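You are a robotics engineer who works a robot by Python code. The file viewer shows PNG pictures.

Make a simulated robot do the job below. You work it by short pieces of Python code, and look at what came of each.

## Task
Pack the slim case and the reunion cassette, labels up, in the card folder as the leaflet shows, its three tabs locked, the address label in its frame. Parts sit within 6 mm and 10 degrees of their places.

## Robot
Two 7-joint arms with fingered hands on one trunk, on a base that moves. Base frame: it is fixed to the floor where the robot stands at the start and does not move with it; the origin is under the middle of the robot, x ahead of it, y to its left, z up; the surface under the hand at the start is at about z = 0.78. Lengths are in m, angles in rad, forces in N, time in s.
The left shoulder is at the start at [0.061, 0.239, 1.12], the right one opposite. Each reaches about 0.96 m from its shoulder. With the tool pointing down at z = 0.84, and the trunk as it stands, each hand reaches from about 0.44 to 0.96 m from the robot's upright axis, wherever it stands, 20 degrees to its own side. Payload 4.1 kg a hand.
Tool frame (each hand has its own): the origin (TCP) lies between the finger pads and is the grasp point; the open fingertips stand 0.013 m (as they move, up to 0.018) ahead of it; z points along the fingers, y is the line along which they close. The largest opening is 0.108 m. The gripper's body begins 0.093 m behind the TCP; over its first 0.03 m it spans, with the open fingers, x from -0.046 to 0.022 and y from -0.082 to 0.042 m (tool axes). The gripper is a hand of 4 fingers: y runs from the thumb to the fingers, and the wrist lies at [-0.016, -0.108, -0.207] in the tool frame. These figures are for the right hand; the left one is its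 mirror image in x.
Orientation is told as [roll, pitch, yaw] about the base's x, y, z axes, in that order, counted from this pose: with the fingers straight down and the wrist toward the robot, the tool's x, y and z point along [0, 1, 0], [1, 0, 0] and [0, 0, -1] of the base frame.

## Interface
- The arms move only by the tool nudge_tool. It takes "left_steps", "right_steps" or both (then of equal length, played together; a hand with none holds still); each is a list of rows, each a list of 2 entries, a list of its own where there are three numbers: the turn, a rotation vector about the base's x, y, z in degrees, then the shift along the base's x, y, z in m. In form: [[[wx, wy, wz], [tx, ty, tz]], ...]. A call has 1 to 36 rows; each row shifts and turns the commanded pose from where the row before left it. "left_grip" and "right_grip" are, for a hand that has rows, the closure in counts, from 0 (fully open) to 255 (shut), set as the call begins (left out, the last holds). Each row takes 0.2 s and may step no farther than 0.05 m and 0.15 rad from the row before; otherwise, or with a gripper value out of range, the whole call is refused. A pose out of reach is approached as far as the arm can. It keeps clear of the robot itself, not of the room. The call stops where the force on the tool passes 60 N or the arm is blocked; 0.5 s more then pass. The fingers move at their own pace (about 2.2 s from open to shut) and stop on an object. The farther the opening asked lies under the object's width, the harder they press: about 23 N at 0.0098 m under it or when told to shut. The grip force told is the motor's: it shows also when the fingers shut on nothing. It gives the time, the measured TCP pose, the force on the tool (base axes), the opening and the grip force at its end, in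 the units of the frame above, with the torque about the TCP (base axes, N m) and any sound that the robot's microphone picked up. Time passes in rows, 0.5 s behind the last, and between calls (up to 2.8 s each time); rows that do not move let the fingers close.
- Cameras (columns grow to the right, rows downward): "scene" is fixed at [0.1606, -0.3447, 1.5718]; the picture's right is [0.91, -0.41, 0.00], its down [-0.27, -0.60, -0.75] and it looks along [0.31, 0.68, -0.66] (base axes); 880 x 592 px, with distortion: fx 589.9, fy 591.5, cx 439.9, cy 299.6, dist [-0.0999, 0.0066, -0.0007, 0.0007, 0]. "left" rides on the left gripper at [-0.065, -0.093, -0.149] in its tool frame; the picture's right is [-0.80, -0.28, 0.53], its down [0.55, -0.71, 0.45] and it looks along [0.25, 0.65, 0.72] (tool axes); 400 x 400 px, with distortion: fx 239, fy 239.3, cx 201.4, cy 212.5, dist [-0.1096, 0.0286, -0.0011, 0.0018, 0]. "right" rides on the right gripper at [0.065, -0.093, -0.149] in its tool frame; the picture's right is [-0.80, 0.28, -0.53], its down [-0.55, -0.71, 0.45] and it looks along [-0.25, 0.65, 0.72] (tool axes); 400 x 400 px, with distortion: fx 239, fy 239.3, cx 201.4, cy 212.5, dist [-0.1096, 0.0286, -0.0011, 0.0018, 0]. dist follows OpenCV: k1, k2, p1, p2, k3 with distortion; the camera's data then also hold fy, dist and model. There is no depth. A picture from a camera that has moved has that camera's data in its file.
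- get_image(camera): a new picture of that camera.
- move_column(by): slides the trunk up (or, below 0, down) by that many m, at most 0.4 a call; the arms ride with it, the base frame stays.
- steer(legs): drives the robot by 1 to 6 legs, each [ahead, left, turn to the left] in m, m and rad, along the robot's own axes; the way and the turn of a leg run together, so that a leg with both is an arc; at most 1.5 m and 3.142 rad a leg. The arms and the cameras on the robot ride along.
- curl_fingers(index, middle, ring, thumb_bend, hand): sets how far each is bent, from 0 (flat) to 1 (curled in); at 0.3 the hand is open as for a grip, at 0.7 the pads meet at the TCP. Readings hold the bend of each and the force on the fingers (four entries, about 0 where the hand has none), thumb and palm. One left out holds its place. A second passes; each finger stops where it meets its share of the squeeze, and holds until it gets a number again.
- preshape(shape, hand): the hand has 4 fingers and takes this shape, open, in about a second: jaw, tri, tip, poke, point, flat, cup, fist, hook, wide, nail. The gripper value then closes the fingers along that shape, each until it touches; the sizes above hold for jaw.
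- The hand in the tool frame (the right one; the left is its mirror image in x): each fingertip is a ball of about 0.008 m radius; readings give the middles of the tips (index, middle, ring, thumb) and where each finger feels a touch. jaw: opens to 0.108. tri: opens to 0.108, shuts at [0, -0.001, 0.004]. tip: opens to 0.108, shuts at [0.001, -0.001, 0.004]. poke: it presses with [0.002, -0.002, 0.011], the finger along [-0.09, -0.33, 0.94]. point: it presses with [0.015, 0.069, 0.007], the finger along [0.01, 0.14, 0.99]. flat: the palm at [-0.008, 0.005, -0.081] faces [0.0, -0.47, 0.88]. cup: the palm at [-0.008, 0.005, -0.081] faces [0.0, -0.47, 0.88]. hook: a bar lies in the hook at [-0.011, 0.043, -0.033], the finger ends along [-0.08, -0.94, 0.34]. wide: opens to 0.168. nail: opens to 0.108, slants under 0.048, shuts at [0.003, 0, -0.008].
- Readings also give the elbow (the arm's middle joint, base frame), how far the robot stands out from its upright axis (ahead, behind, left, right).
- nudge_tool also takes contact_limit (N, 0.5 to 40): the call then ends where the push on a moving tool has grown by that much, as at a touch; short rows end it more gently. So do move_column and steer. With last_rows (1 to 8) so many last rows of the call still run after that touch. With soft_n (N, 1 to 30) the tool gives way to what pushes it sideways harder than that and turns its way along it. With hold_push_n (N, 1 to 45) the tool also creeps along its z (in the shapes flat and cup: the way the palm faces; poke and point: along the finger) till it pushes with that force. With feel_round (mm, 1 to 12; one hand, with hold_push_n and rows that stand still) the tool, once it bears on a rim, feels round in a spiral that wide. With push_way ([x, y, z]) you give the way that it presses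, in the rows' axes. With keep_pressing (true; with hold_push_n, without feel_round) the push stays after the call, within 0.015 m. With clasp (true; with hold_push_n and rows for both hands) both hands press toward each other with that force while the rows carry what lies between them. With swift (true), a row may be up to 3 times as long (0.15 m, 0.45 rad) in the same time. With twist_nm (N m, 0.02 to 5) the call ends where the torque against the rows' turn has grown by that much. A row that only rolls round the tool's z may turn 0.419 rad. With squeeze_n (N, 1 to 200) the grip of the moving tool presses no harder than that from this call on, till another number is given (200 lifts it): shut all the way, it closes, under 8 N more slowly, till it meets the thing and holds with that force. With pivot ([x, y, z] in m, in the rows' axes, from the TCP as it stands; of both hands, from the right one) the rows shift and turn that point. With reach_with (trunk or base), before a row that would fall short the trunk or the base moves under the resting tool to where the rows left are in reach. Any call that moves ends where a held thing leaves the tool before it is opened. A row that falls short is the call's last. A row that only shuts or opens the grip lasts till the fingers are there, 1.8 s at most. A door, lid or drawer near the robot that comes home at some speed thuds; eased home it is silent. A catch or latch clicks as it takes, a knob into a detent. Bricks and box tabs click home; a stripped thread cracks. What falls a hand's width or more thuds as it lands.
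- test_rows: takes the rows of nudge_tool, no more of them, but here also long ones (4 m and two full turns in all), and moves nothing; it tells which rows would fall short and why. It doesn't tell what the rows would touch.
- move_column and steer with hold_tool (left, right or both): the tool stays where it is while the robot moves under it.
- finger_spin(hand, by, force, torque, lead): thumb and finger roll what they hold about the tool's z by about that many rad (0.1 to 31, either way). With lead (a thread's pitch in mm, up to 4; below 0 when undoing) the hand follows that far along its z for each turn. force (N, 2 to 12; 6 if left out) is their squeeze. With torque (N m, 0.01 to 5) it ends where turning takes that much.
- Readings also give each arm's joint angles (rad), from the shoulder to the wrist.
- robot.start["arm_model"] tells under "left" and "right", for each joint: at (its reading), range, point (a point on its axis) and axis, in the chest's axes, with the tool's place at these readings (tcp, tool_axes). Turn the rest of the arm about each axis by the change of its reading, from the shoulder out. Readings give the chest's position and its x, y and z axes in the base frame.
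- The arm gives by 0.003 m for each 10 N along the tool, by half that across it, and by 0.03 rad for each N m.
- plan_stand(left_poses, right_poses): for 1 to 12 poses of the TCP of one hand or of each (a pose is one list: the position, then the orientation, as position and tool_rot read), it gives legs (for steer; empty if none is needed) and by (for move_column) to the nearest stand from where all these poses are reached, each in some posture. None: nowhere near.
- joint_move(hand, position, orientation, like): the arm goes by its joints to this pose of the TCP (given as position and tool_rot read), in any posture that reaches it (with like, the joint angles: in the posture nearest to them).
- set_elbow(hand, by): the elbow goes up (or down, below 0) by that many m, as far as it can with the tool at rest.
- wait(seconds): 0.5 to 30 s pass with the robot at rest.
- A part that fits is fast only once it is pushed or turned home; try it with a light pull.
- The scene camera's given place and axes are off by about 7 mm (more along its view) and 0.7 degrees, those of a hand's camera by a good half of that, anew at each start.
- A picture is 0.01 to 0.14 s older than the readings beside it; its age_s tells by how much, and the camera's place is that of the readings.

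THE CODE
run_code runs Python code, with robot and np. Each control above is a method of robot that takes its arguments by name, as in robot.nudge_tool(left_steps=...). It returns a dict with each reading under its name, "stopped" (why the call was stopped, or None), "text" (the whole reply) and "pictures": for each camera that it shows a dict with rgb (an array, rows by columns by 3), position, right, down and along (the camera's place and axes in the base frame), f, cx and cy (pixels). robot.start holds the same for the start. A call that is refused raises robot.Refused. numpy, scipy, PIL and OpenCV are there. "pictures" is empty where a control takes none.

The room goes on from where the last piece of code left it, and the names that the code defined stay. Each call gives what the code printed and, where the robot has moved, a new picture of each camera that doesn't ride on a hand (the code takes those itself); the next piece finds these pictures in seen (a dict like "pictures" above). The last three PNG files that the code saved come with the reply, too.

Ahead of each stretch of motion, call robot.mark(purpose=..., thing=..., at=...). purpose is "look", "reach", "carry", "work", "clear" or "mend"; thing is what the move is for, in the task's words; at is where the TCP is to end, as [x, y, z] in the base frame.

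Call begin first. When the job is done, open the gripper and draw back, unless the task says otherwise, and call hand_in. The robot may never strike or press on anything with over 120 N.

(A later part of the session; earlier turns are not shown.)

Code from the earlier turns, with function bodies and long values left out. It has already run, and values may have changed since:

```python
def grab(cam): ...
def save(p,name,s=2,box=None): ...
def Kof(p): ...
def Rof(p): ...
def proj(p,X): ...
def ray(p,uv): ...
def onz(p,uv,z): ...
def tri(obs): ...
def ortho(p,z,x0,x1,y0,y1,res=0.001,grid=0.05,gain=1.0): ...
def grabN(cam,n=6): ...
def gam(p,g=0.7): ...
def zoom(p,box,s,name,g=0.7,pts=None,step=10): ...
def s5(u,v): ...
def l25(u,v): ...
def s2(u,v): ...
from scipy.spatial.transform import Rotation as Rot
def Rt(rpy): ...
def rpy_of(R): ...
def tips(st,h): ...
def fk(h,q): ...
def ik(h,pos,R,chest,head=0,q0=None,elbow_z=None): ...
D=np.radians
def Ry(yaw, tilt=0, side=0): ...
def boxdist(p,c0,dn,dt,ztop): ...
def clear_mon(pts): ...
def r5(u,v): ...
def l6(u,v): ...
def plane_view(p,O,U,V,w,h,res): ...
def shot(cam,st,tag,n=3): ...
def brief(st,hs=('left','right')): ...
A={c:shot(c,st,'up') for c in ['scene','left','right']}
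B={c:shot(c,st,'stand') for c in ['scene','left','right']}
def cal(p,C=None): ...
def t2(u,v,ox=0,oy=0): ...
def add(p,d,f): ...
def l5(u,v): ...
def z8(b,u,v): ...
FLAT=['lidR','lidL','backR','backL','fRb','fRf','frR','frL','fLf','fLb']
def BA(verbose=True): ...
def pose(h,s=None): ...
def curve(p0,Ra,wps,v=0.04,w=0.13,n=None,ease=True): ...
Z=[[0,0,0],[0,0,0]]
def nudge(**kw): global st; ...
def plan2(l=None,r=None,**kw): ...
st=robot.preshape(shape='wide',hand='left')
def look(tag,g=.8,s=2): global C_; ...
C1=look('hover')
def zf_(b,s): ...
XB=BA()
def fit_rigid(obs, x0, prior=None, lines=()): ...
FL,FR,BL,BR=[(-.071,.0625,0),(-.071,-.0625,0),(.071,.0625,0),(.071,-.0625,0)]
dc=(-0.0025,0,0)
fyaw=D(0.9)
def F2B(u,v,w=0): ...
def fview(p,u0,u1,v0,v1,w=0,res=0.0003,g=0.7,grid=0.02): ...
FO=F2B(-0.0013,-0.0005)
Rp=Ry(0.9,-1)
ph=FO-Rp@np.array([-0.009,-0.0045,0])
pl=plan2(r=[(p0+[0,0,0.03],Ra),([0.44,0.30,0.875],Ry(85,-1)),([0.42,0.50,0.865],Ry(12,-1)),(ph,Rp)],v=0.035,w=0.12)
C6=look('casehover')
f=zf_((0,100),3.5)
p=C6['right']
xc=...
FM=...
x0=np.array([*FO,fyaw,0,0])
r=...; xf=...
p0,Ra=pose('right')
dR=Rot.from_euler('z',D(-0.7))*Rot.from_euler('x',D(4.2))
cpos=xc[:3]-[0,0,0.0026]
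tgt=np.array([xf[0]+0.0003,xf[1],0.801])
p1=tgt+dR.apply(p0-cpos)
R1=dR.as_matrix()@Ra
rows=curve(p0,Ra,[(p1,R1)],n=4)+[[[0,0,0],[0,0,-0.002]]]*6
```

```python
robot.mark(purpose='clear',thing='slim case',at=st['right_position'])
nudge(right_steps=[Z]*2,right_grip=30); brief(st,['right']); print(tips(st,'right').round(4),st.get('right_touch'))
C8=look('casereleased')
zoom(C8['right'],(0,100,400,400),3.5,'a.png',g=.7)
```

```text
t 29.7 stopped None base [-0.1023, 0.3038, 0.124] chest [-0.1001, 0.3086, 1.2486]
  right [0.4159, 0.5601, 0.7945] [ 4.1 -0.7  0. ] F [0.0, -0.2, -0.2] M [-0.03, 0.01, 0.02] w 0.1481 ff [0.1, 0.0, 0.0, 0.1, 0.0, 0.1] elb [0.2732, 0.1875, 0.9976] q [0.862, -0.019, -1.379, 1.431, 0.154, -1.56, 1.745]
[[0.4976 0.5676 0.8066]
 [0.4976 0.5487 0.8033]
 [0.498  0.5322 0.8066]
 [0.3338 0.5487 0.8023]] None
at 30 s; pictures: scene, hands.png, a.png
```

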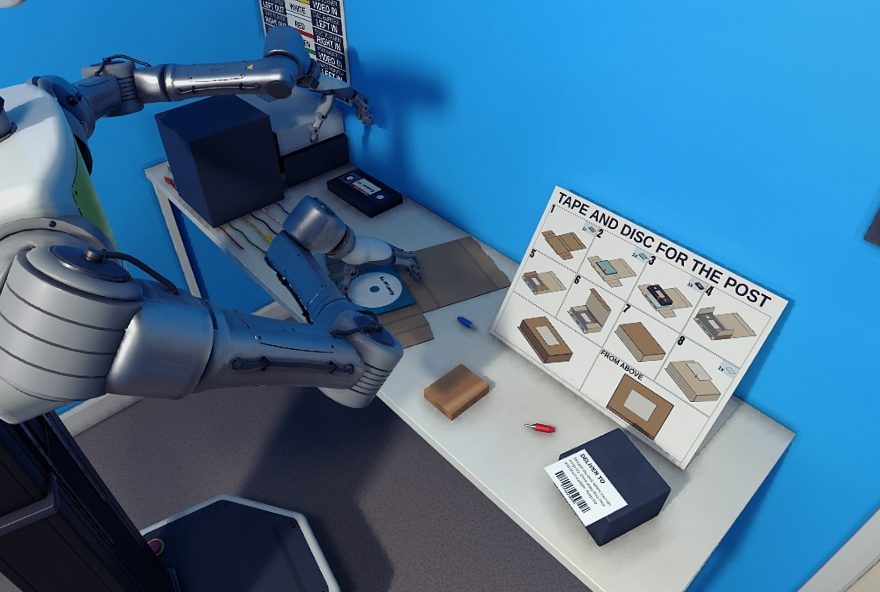

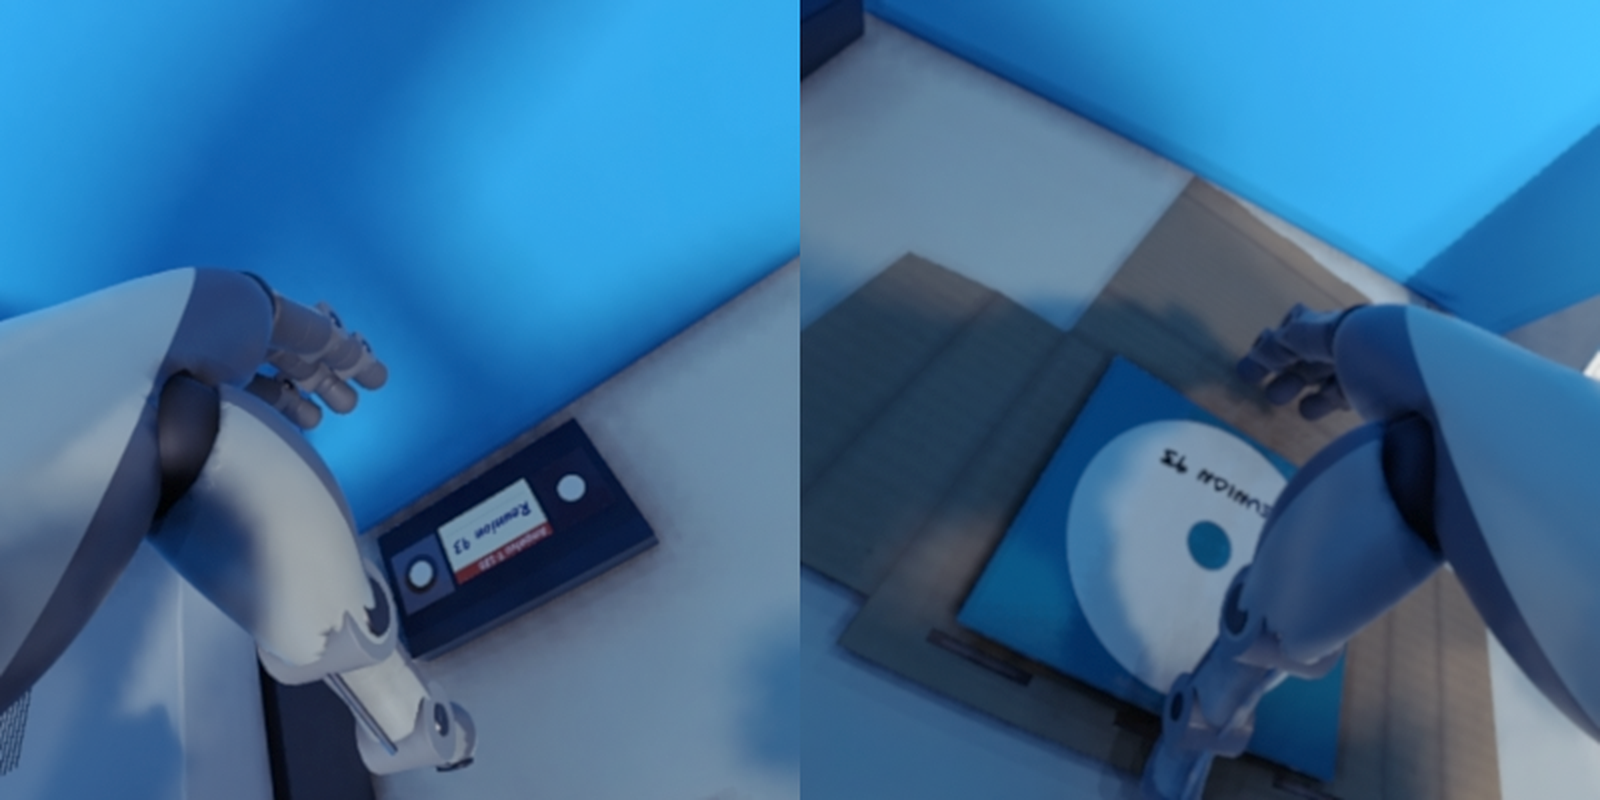

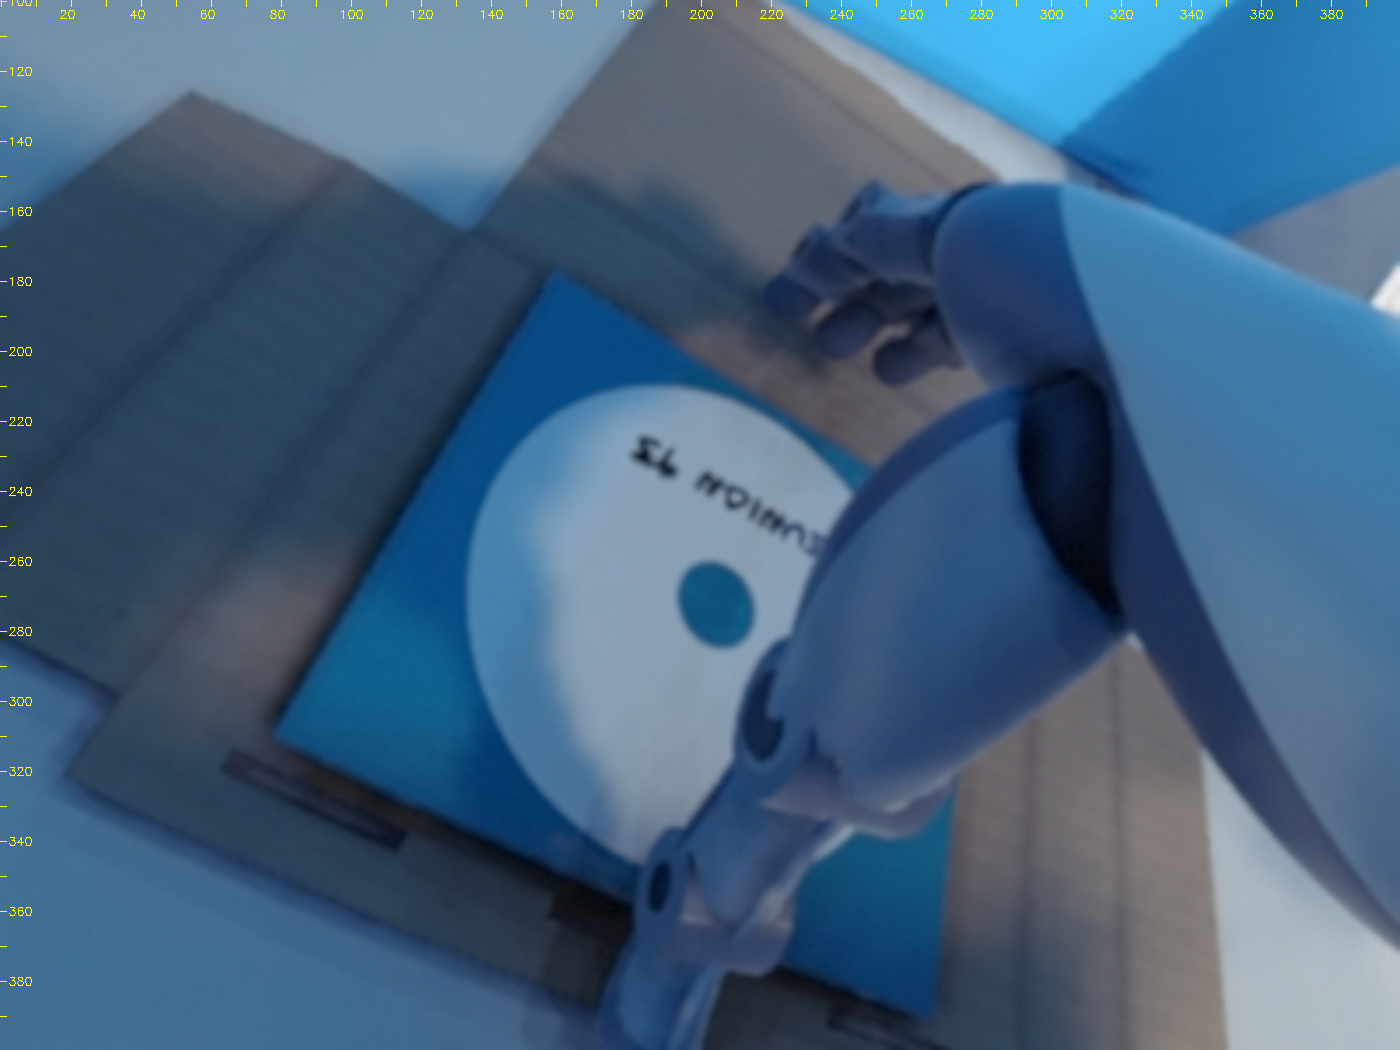

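```python
f=zf_((0,100),3.5);p=C8['right']
x0=np.array([0.412,0.549,0.789,D(-89),0,0])
xc,r=fit_rigid([(p,FL,f(556,271)),(p,FR,f(274,738)),(p,dc,f(716,604)),(p,BR,f(933,1019))],x0,lines=[(p,FL,BL,np.array(f(870,468))),(p,BL,BR,np.array(f(957,790)))]);print(xc[:3].round(4),np.degrees(xc[3:]).round(1),r)
x0=np.array([*FO,fyaw,0,0])
xf,r=fit_rigid([(p,FM['frL'],f(62,773)),(p,FM['wLf'],f(116,694)),(p,FM['fLb'],f(191,90)),(p,FM['backL'],f(467,233)),(p,FM['sL1'],f(227,760)),(p,FM['sL2'],f(403,842)),(p,FM['sM1'],f(552,906)),(p,FM['sR1'],f(830,1016))],x0,prior=np.array([1,1,1,1,.003,.003]),lines=[(p,FM['fRb'],FM['fRf'],np.array(f(1208,800))),(p,FM['fRb'],FM['fRf'],np.array(f(1226,1030)))]);print(xf[:3].round(4),np.degrees(xf[3:]).round(1),r)
```

```text
[0.4122 0.552  0.788 ] [-89.1   0.4  -0.3] [ 0.1  0.  -0.  -0.1 -0.1  0.4  0.3 -0.   0.3 -0.4]
[0.4105 0.5504 0.7842] [ 0.8  0.1 -0.1] [ 0.7  1.3  2.   0.3 -0.2 -1.   0.7 -1.  -1.1 -0.2 -1.5 -0.4 -0.2  0.3
 -0.3  0.  -0.5  0.2 -0.   0.   0.  -0.   0.6 -0.6]
at 30 s; pictures: none, as the robot has not moved
```

```python
cassC=np.mean([XB[k] for k in ['cBL','cBR','cFL','cFR']],0); dv=XB['cBL']-XB['cBR']+XB['cFL']-XB['cFR']; kyaw=np.degrees(np.arctan2(dv[1],dv[0]))-90
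nk=np.array([np.cos(D(kyaw)),np.sin(D(kyaw)),0]); print(cassC,kyaw,[((XB[k]-cassC)@nk).round(4) for k in ['cBL','cBR','cFL','cFR','hubL','hubR']])
f=zf_((160,190),7)
for uv in [(140,547),(600,262),(1010,3)]: print('edge',((onz(cal(C1['left']),f(*uv),0.781)[0]-cassC)@nk).round(4))
print('scene edge',[((onz(cal(A['scene']),s2(*uv),0.781)[0]-cassC)@nk).round(4) for uv in [(815,395),(1030,518)]])
X,e=tri([(cal(B['scene']),s2(705,214)),(cal(A['left']),t2(98,683))]);print('poster',X,e,(X-cassC)@nk)
zoom(A['left'],(0,300,140,400),8,'a.png')
zoom(B['left'],(100,120,330,300),5,'b.png')
```

```text
[0.51368113 0.92141539 0.80433108] 18.433671419912343 [np.float64(0.0496), np.float64(0.0502), np.float64(-0.0496), np.float64(-0.0502), np.float64(0.0032), np.float64(0.0032)]
edge 0.0759
edge 0.0762
edge 0.0764
scene edge [np.float64(0.077), np.float64(0.0877)]
poster [0.54534798 1.07083933 0.95632163] [array([-0.,  0.]), array([-0., -0.])] 0.07729087762913157
at 30 s; pictures: a.png, b.png
```

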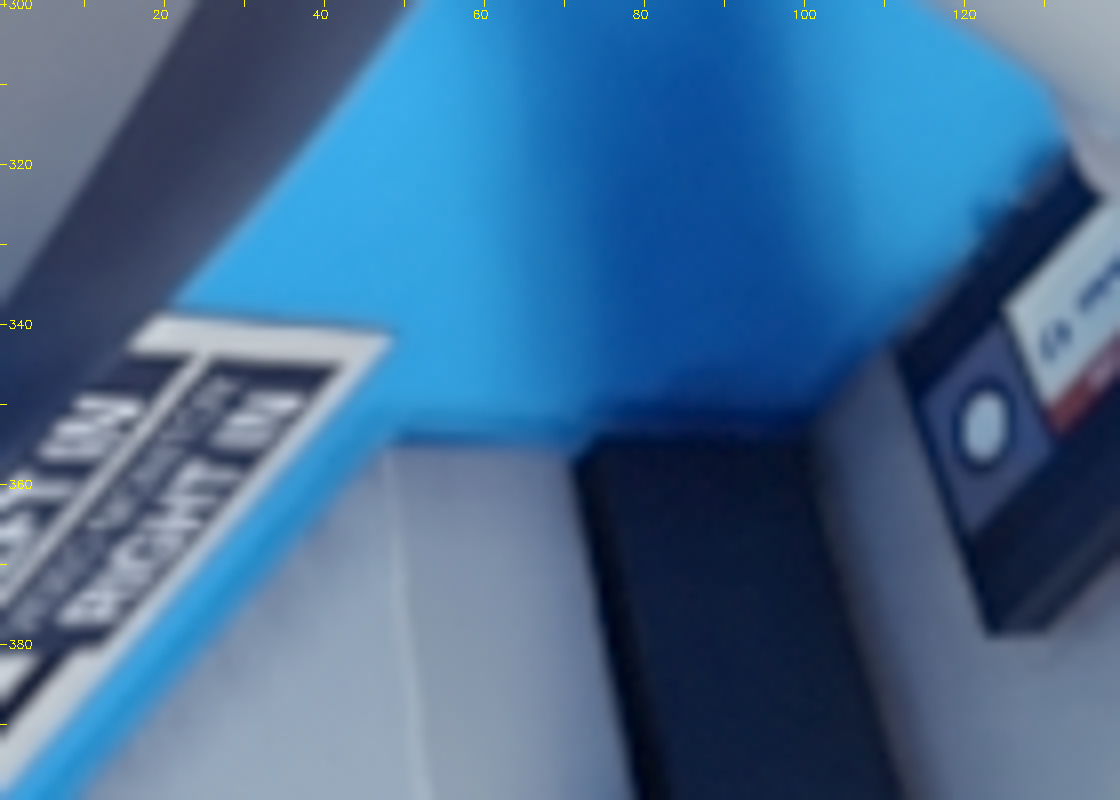

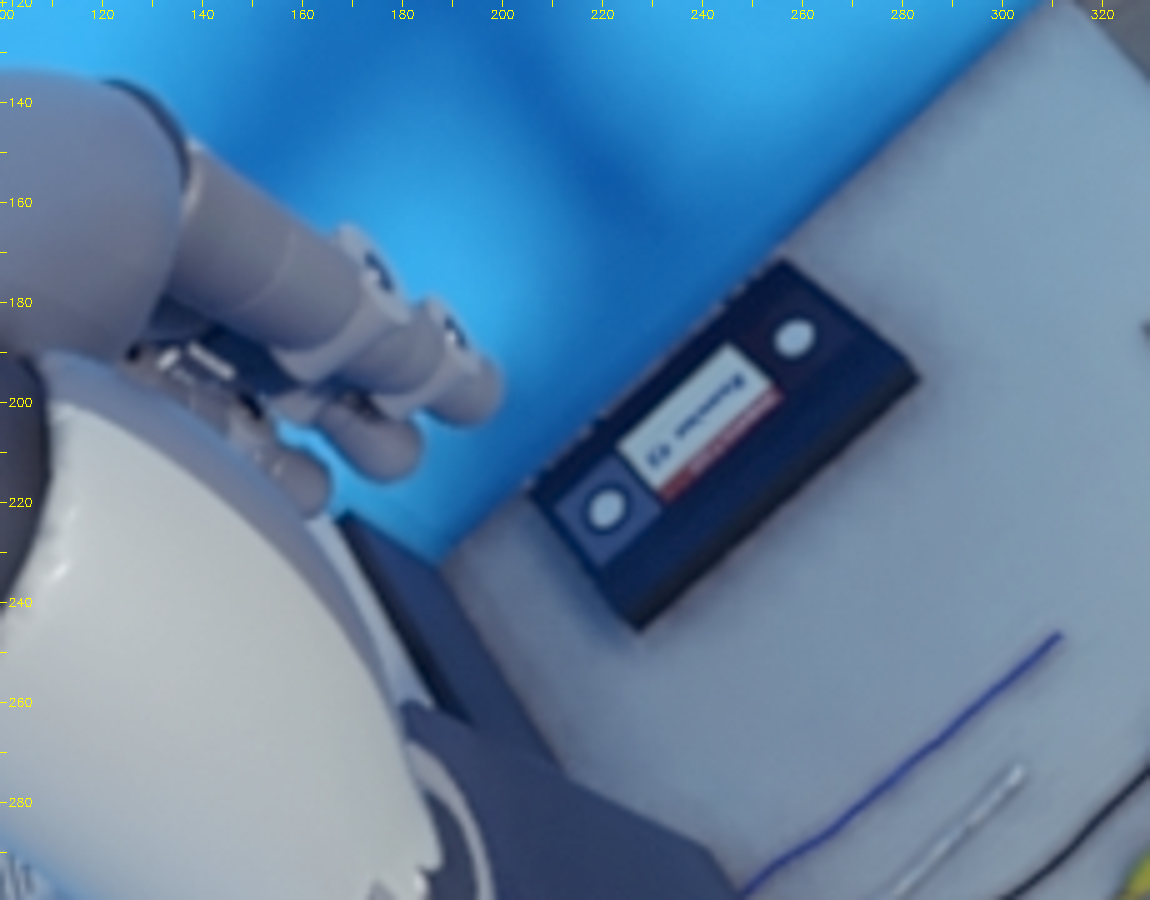

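```python
FO=np.array([0.4114,0.5494,0.783]); fyaw=D(0.85)
Rk=Ry(kyaw,-3.5); pk=cassC-0.0105*nk-0.009*Rk[:,0]; pk[2]=0.7985; print(pk)
robot.mark(purpose='reach',thing='reunion cassette',at=pk.tolist())
st=robot.set_elbow(hand='left',by=0.09); brief(st,['left'])
p0,Ra=pose('right')
pl=plan2(l=[(pk+[0,0,0.10]-0.008*nk,Rk),(pk+[0,0,0.045],Rk)],r=[(p0+[0,0,0.04],Ra),([0.41,0.47,0.89],Ry(40,-5)),([0.411,0.35,0.89],Ry(90.85,-10))])
print(len(pl['left_steps']),robot.test_rows(**pl)['text'])
chest=np.array(st['chest position']);hd=st['robot x, y, heading'][2]
for ez in [1.1,1.15,1.2]:
    q,e,er,pts=ik('left',pk,Rk,chest,hd,q0=st['left_joint angles'],elbow_z=ez);print(q.round(2),pts[3].round(3),pts[5].round(3),clear_mon(pts))
print(tri([(cal(B['scene']),s2(379,286)),(cal(C1['right']),t2(1380,-14,800,0))]),tri([(cal(B['scene']),s2(541,233)),(cal(C1['right']),t2(1474,88,800,0))]),tri([(cal(A['scene']),s2(427,453)),(cal(C1['right']),t2(1271,124,800,0))]))
```

```text
[0.50656574 0.909557   0.7985    ]
t 31.0 stopped None base [-0.1023, 0.3038, 0.124] chest [-0.0999, 0.3066, 1.2448]
  left [0.4688, 0.8901, 0.9808] [ 0.   0.  19.1] F [0.8, -0.4, 0.1] M [-0.01, 0.02, -0.01] w 0.1268 ff [0.1, 0.1, 0.1, 0.0, 0.0, 0.0] elb [0.0224, 0.9252, 1.249] q [0.728, 1.506, -0.972, 1.887, 0.925, -0.883, 1.047]
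16 every row is in reach
left fingertips at the last pose, as now bent (base frame): [[0.576, 0.922, 0.85], [0.57, 0.94, 0.85], [0.564, 0.957, 0.854], [0.436, 0.894, 0.844]]
right fingertips at the last pose, as now bent (base frame): [[0.402, 0.429, 0.915], [0.42, 0.429, 0.914], [0.437, 0.429, 0.917], [0.423, 0.268, 0.886]]
[ 0.5   1.11 -0.89  1.44  0.6  -0.65  0.97] [0.061 0.885 1.099] [0.387 0.887 0.998] 0.08961633371332522
[ 0.68  1.2  -1.25  1.44  0.55 -0.51  1.25] [0.081 0.897 1.148] [0.387 0.887 0.998] 0.1044316141302244
[ 0.93  1.25 -1.69  1.4   0.37 -0.36  1.65] [0.11  0.895 1.196] [0.387 0.887 0.999] 0.11621060486414785
(array([0.1379813 , 0.94053881, 1.00591079]), [array([ 1. , -1.3]), array([-1.4,  0. ])]) (array([0.32296524, 0.98037903, 1.0093729 ]), [array([-0.4,  0.4]), array([0.5, 0.1])]) (array([0.13543445, 0.93855968, 0.78438049]), [array([-0.1,  0.2]), array([ 0.1, -0. ])])
at 31 s; pictures: scene
```

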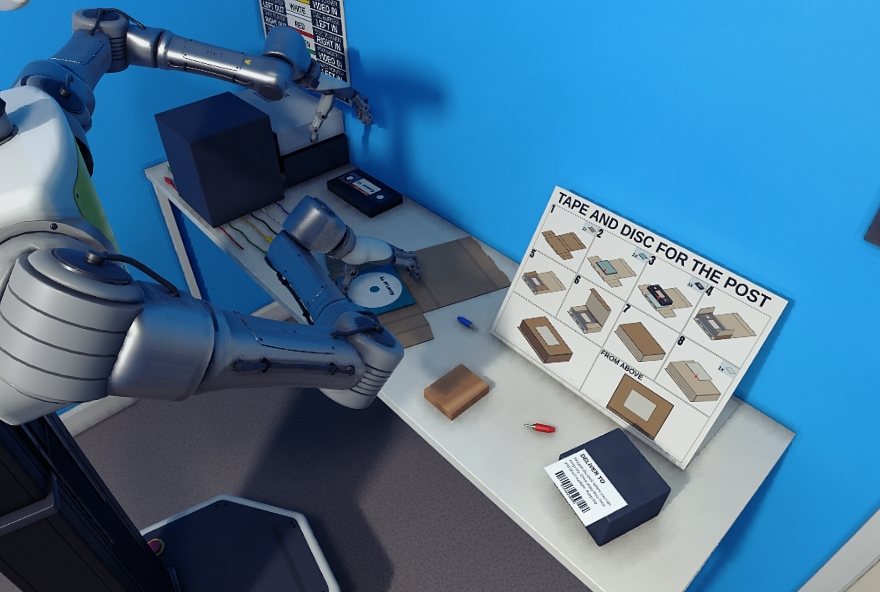

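```python
nudge(**pl); brief(st)
def armpts(h):
    ch=np.array(st['chest position']);Rc=np.array(st['chest axes']).T
    return fk(h,st[h+'_joint angles'])[2]@Rc.T+ch
print(clear_mon(armpts('left')))
C9=look('casshover')
p=cal(C9['left'])
zoom(C9['left'],(100,140,400,400),4,'a.png',g=.6,pts=proj(p,np.r_[[XB[k] for k in ['cBL','cBR','cFL','cFR','hubL','hubR','labBR','labBL']],tips(st,'left')]))
```

```text
t 34.9 stopped None base [-0.1023, 0.3038, 0.124] chest [-0.0984, 0.3067, 1.247]
  left [0.5059, 0.909, 0.8432] [ 0.1 -3.6 18.3] F [0.6, 0.0, 0.0] M [0.0, 0.03, 0.02] w 0.1268 ff [0.0, 0.0, 0.0, 0.0, 0.1, 0.0] elb [0.0537, 0.903, 1.1497] q [0.583, 1.234, -0.99, 1.559, 0.641, -0.67, 1.065]
  right [0.412, 0.3489, 0.8899] [ -0.1 -10.1  90.7] F [-0.2, -0.1, -0.4] M [-0.01, -0.01, 0.01] w 0.1481 ff [0.0, 0.1, 0.1, 0.1, 0.0, 0.0] elb [0.3535, -0.0945, 1.2294] q [1.295, 0.92, -1.765, 2.091, 1.012, -0.267, 0.229]
0.11942066916837697
at 35 s; pictures: scene, hands.png, a.png
```

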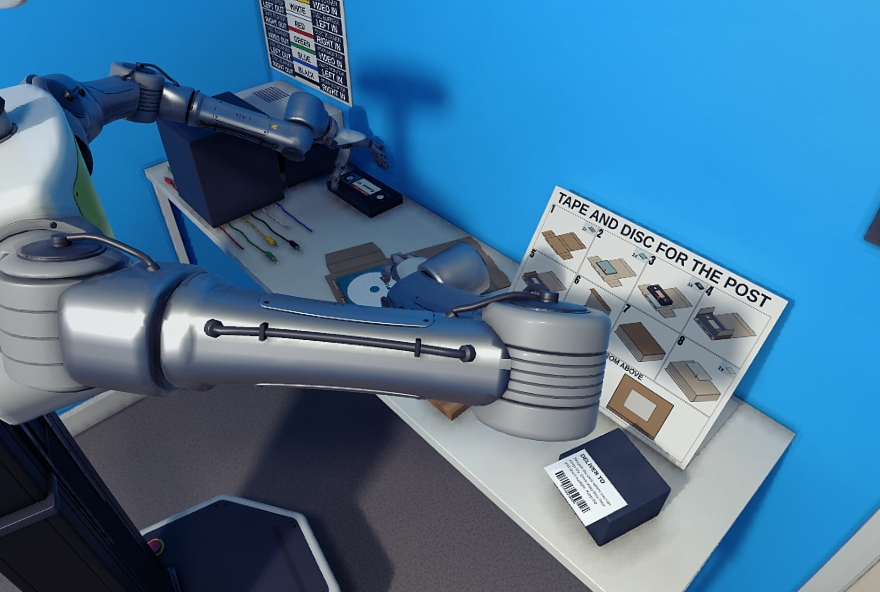

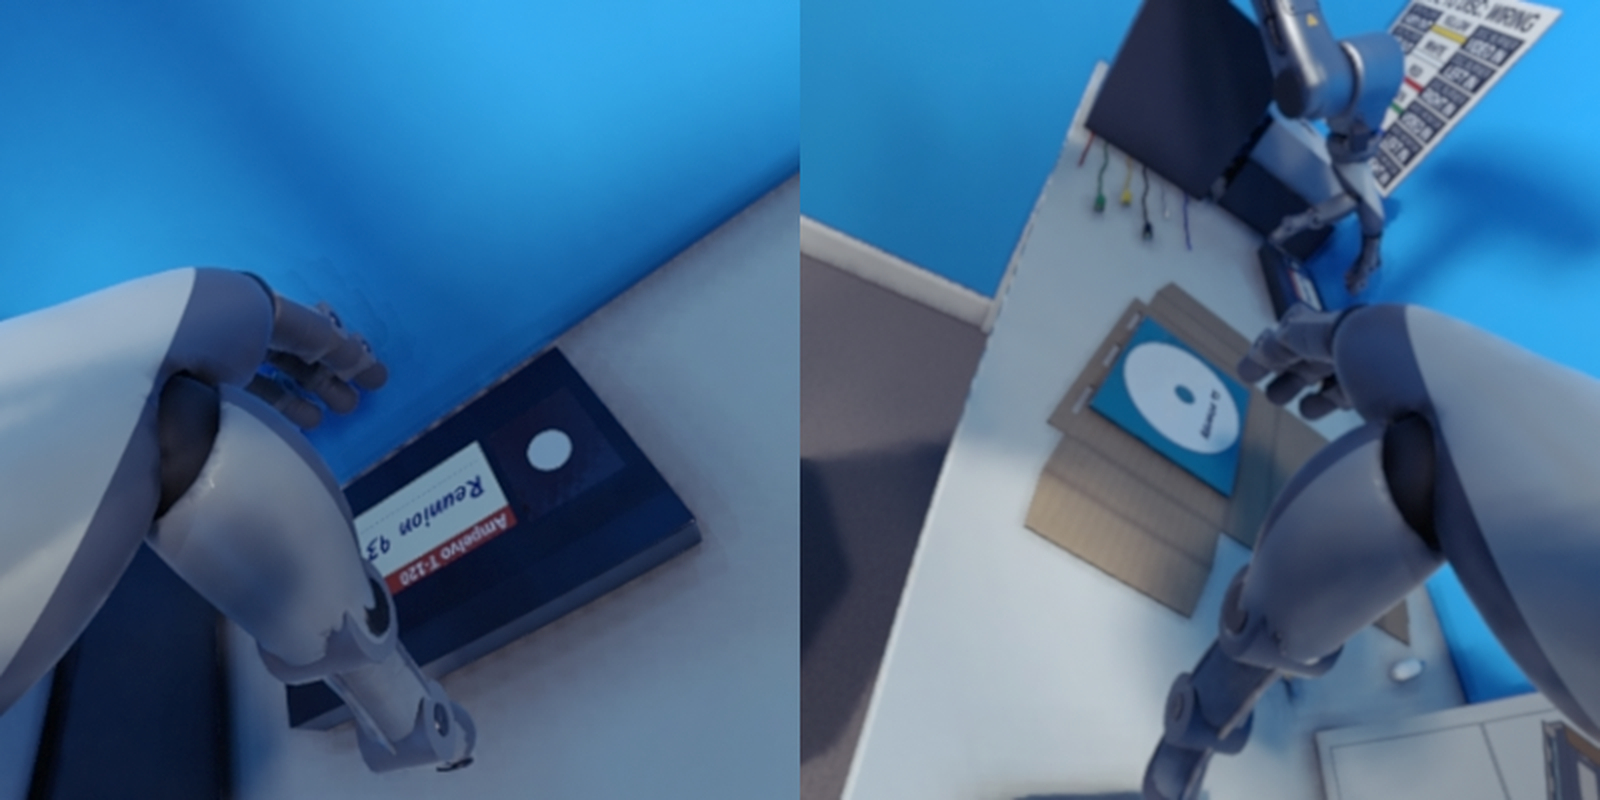

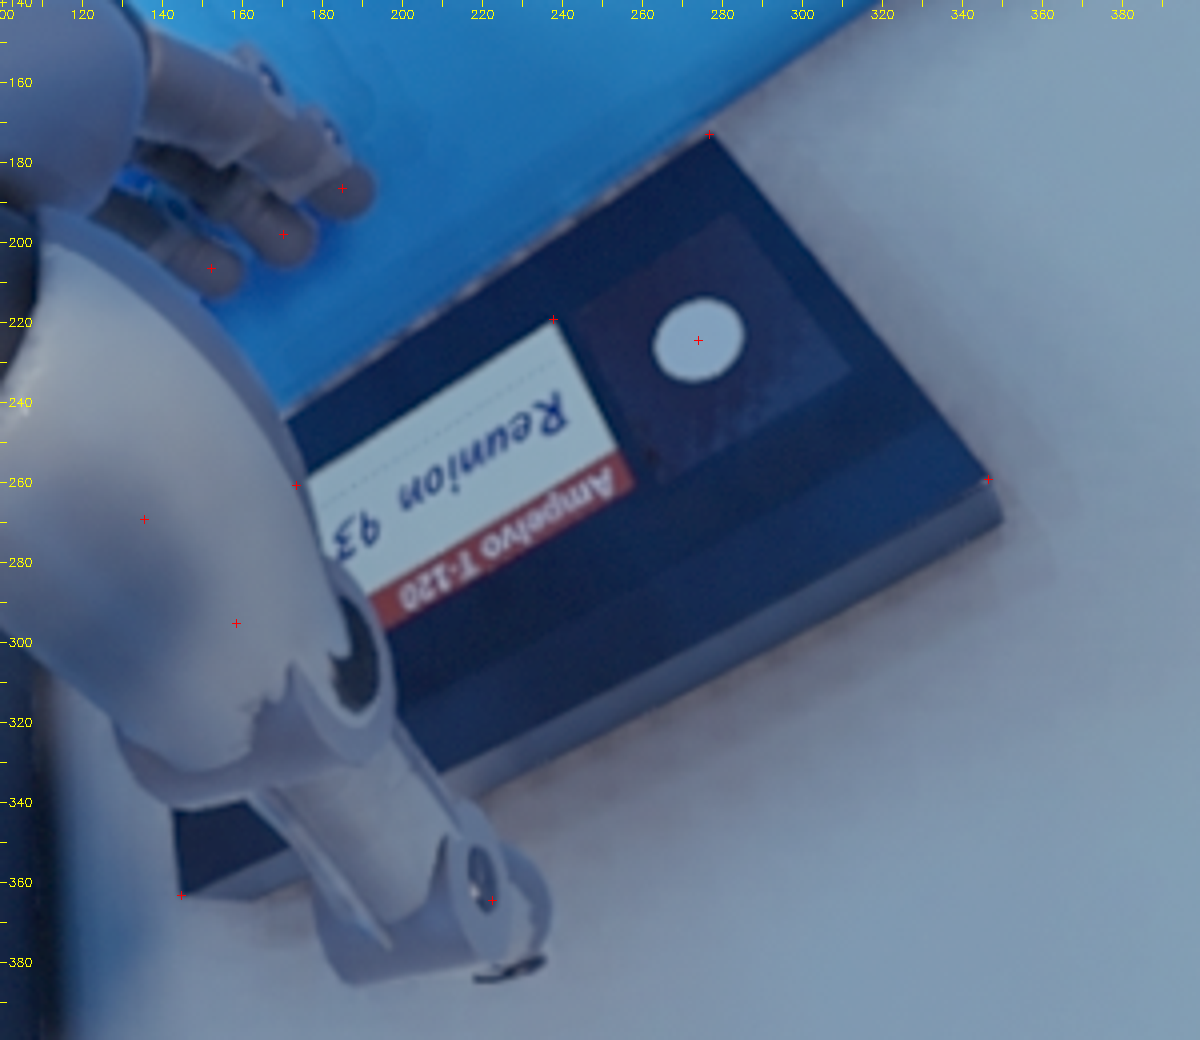

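```python
p0,Ra=pose('left')
rows=curve(p0,Ra,[(pk+0.0005*nk+[0,0,0.02],Rk),(pk+0.0005*nk,Rk)],n=6)
nudge(left_steps=rows,contact_limit=4); brief(st,['left']); print(((tips(st,'left')-cassC)@nk).round(4),tips(st,'left')[:,2].round(4),st.get('left_touch'))
if not st['stopped']:
    nudge(left_steps=[Z]*3,left_grip=135,squeeze_n=14); brief(st,['left']); print(((tips(st,'left')-cassC)@nk).round(4),tips(st,'left')[:,2].round(4),st['left_fingertips'],st.get('left_touch'))
C10=look('cassgrip')
```

```text
t 37.3 stopped None base [-0.1023, 0.3038, 0.124] chest [-0.0993, 0.3064, 1.2471]
  left [0.5071, 0.9106, 0.7996] [-0.1 -3.4 18.3] F [-0.4, 0.3, 0.6] M [0.02, 0.03, 0.05] w 0.1268 ff [0.0, 0.0, 0.0, 0.0, 0.1, 0.0] elb [0.0628, 0.8913, 1.1218] q [0.567, 1.162, -1.023, 1.456, 0.585, -0.602, 1.082]
[ 0.0604  0.0611  0.0611 -0.0811] [0.8057 0.8046 0.8093 0.7992] None
t 39.4 stopped None base [-0.1023, 0.3038, 0.124] chest [-0.0997, 0.3061, 1.2471]
  left [0.5079, 0.9095, 0.8018] [ 0.  -3.6 18.2] F [0.5, 0.1, 2.9] M [-0.04, -0.02, 0.0] w 0.1085 ff [6.6, 2.3, 2.6, 0.0, 10.8, 0.1] elb [0.0667, 0.8925, 1.1216] q [0.567, 1.164, -1.023, 1.457, 0.588, -0.602, 1.082]
[ 0.0536  0.052   0.0534 -0.0621] [0.8031 0.8031 0.8052 0.7946] [[-0.0086, 0.0628, 0.0026], [0.01, 0.0612, 0.0025], [0.0284, 0.0626, 0.0005], [0.0066, -0.0532, 0.0039]] [[-0.0096, 0.0571, -0.0001], [0.0101, 0.0563, 0.0029], [0.028, 0.0557, 0.0], [0.0042, -0.046, -0.0049]]
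at 39 s; pictures: scene, hands.png
```

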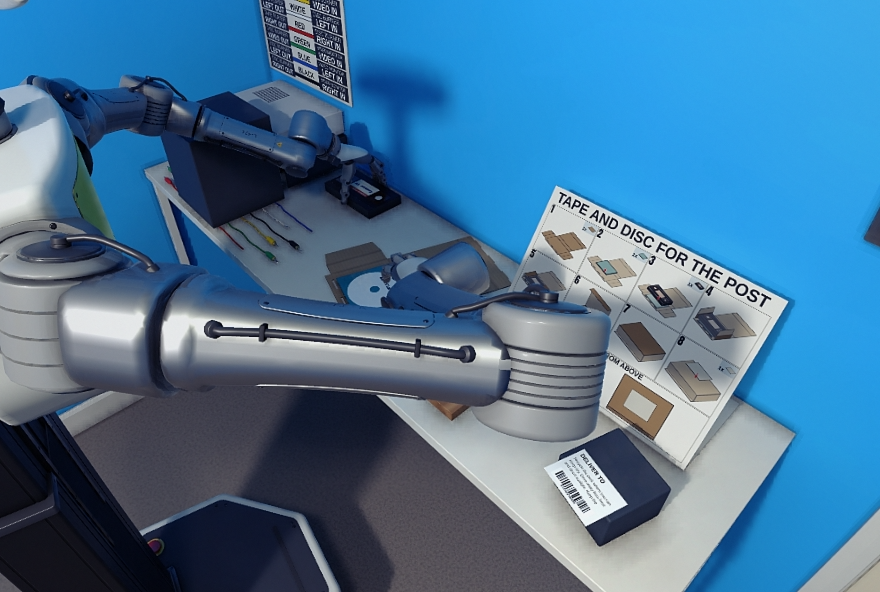

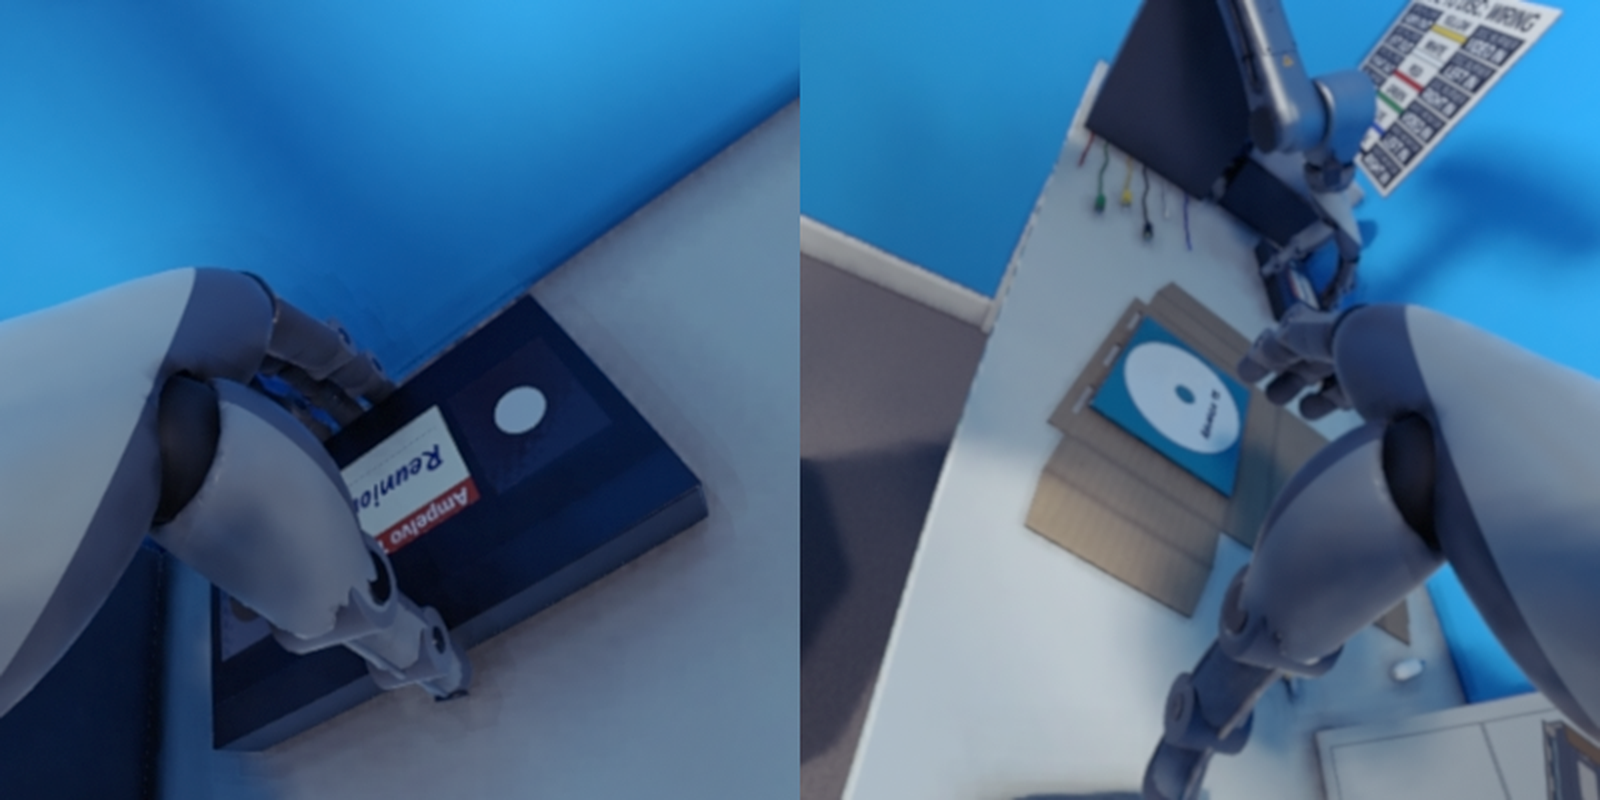

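```python
Rp=Ry(0.85,-3.5)
ph=FO-Rp@np.array([0.009,0.005,0]); ph[2]=0.822
robot.mark(purpose='carry',thing='reunion cassette',at=[ph[0],ph[1],0.809])
p0,Ra=pose('left')
pl=plan2(l=[(p0+[0,0,0.02]-0.004*nk,Ra),([0.475,0.84,0.855],Ry(15,-3.5)),([0.415,0.60,0.85],Ry(3,-3.5)),(ph,Rp)],v=0.032)
print(len(pl['left_steps']),robot.test_rows(**pl)['text'])
nudge(**pl); brief(st,['left']); print(st['left_fingertips'],st.get('left_touch'),clear_mon(armpts('left')))
C11=look('casshover2')
zoom(C11['left'],(50,50,400,400),3.5,'a.png',g=.6)
zoom(C11['right'],(90,110,290,320),6,'b.png',g=.6)
```

```text
15 every row is in reach
left fingertips at the last pose, as now bent (base frame): [[0.468, 0.533, 0.82], [0.468, 0.551, 0.82], [0.467, 0.569, 0.823], [0.353, 0.545, 0.813]]
t 43.6 stopped None base [-0.1023, 0.3038, 0.124] chest [-0.0995, 0.3043, 1.2482]
  left [0.4041, 0.541, 0.8186] [-0.2 -3.2  1. ] F [0.3, 0.2, -2.9] M [-0.01, 0.03, -0.01] w 0.1082 ff [6.2, 2.1, 3.1, 0.1, 11.4, 0.1] elb [0.0912, 0.8303, 1.0327] q [0.51, 0.88, -1.166, 2.159, 0.101, -1.262, 1.34]
[[-0.0086, 0.0622, 0.0025], [0.01, 0.0612, 0.0025], [0.027, 0.062, 0.0001], [0.0066, -0.0532, 0.0039]] [[-0.0088, 0.0578, 0.0009], [0.0099, 0.0555, 0.0021], [0.027, 0.0555, 0.0], [0.0046, -0.046, -0.0056]] 0.12676541370255073
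at 44 s; pictures: scene, hands.png, a.png, b.png
```

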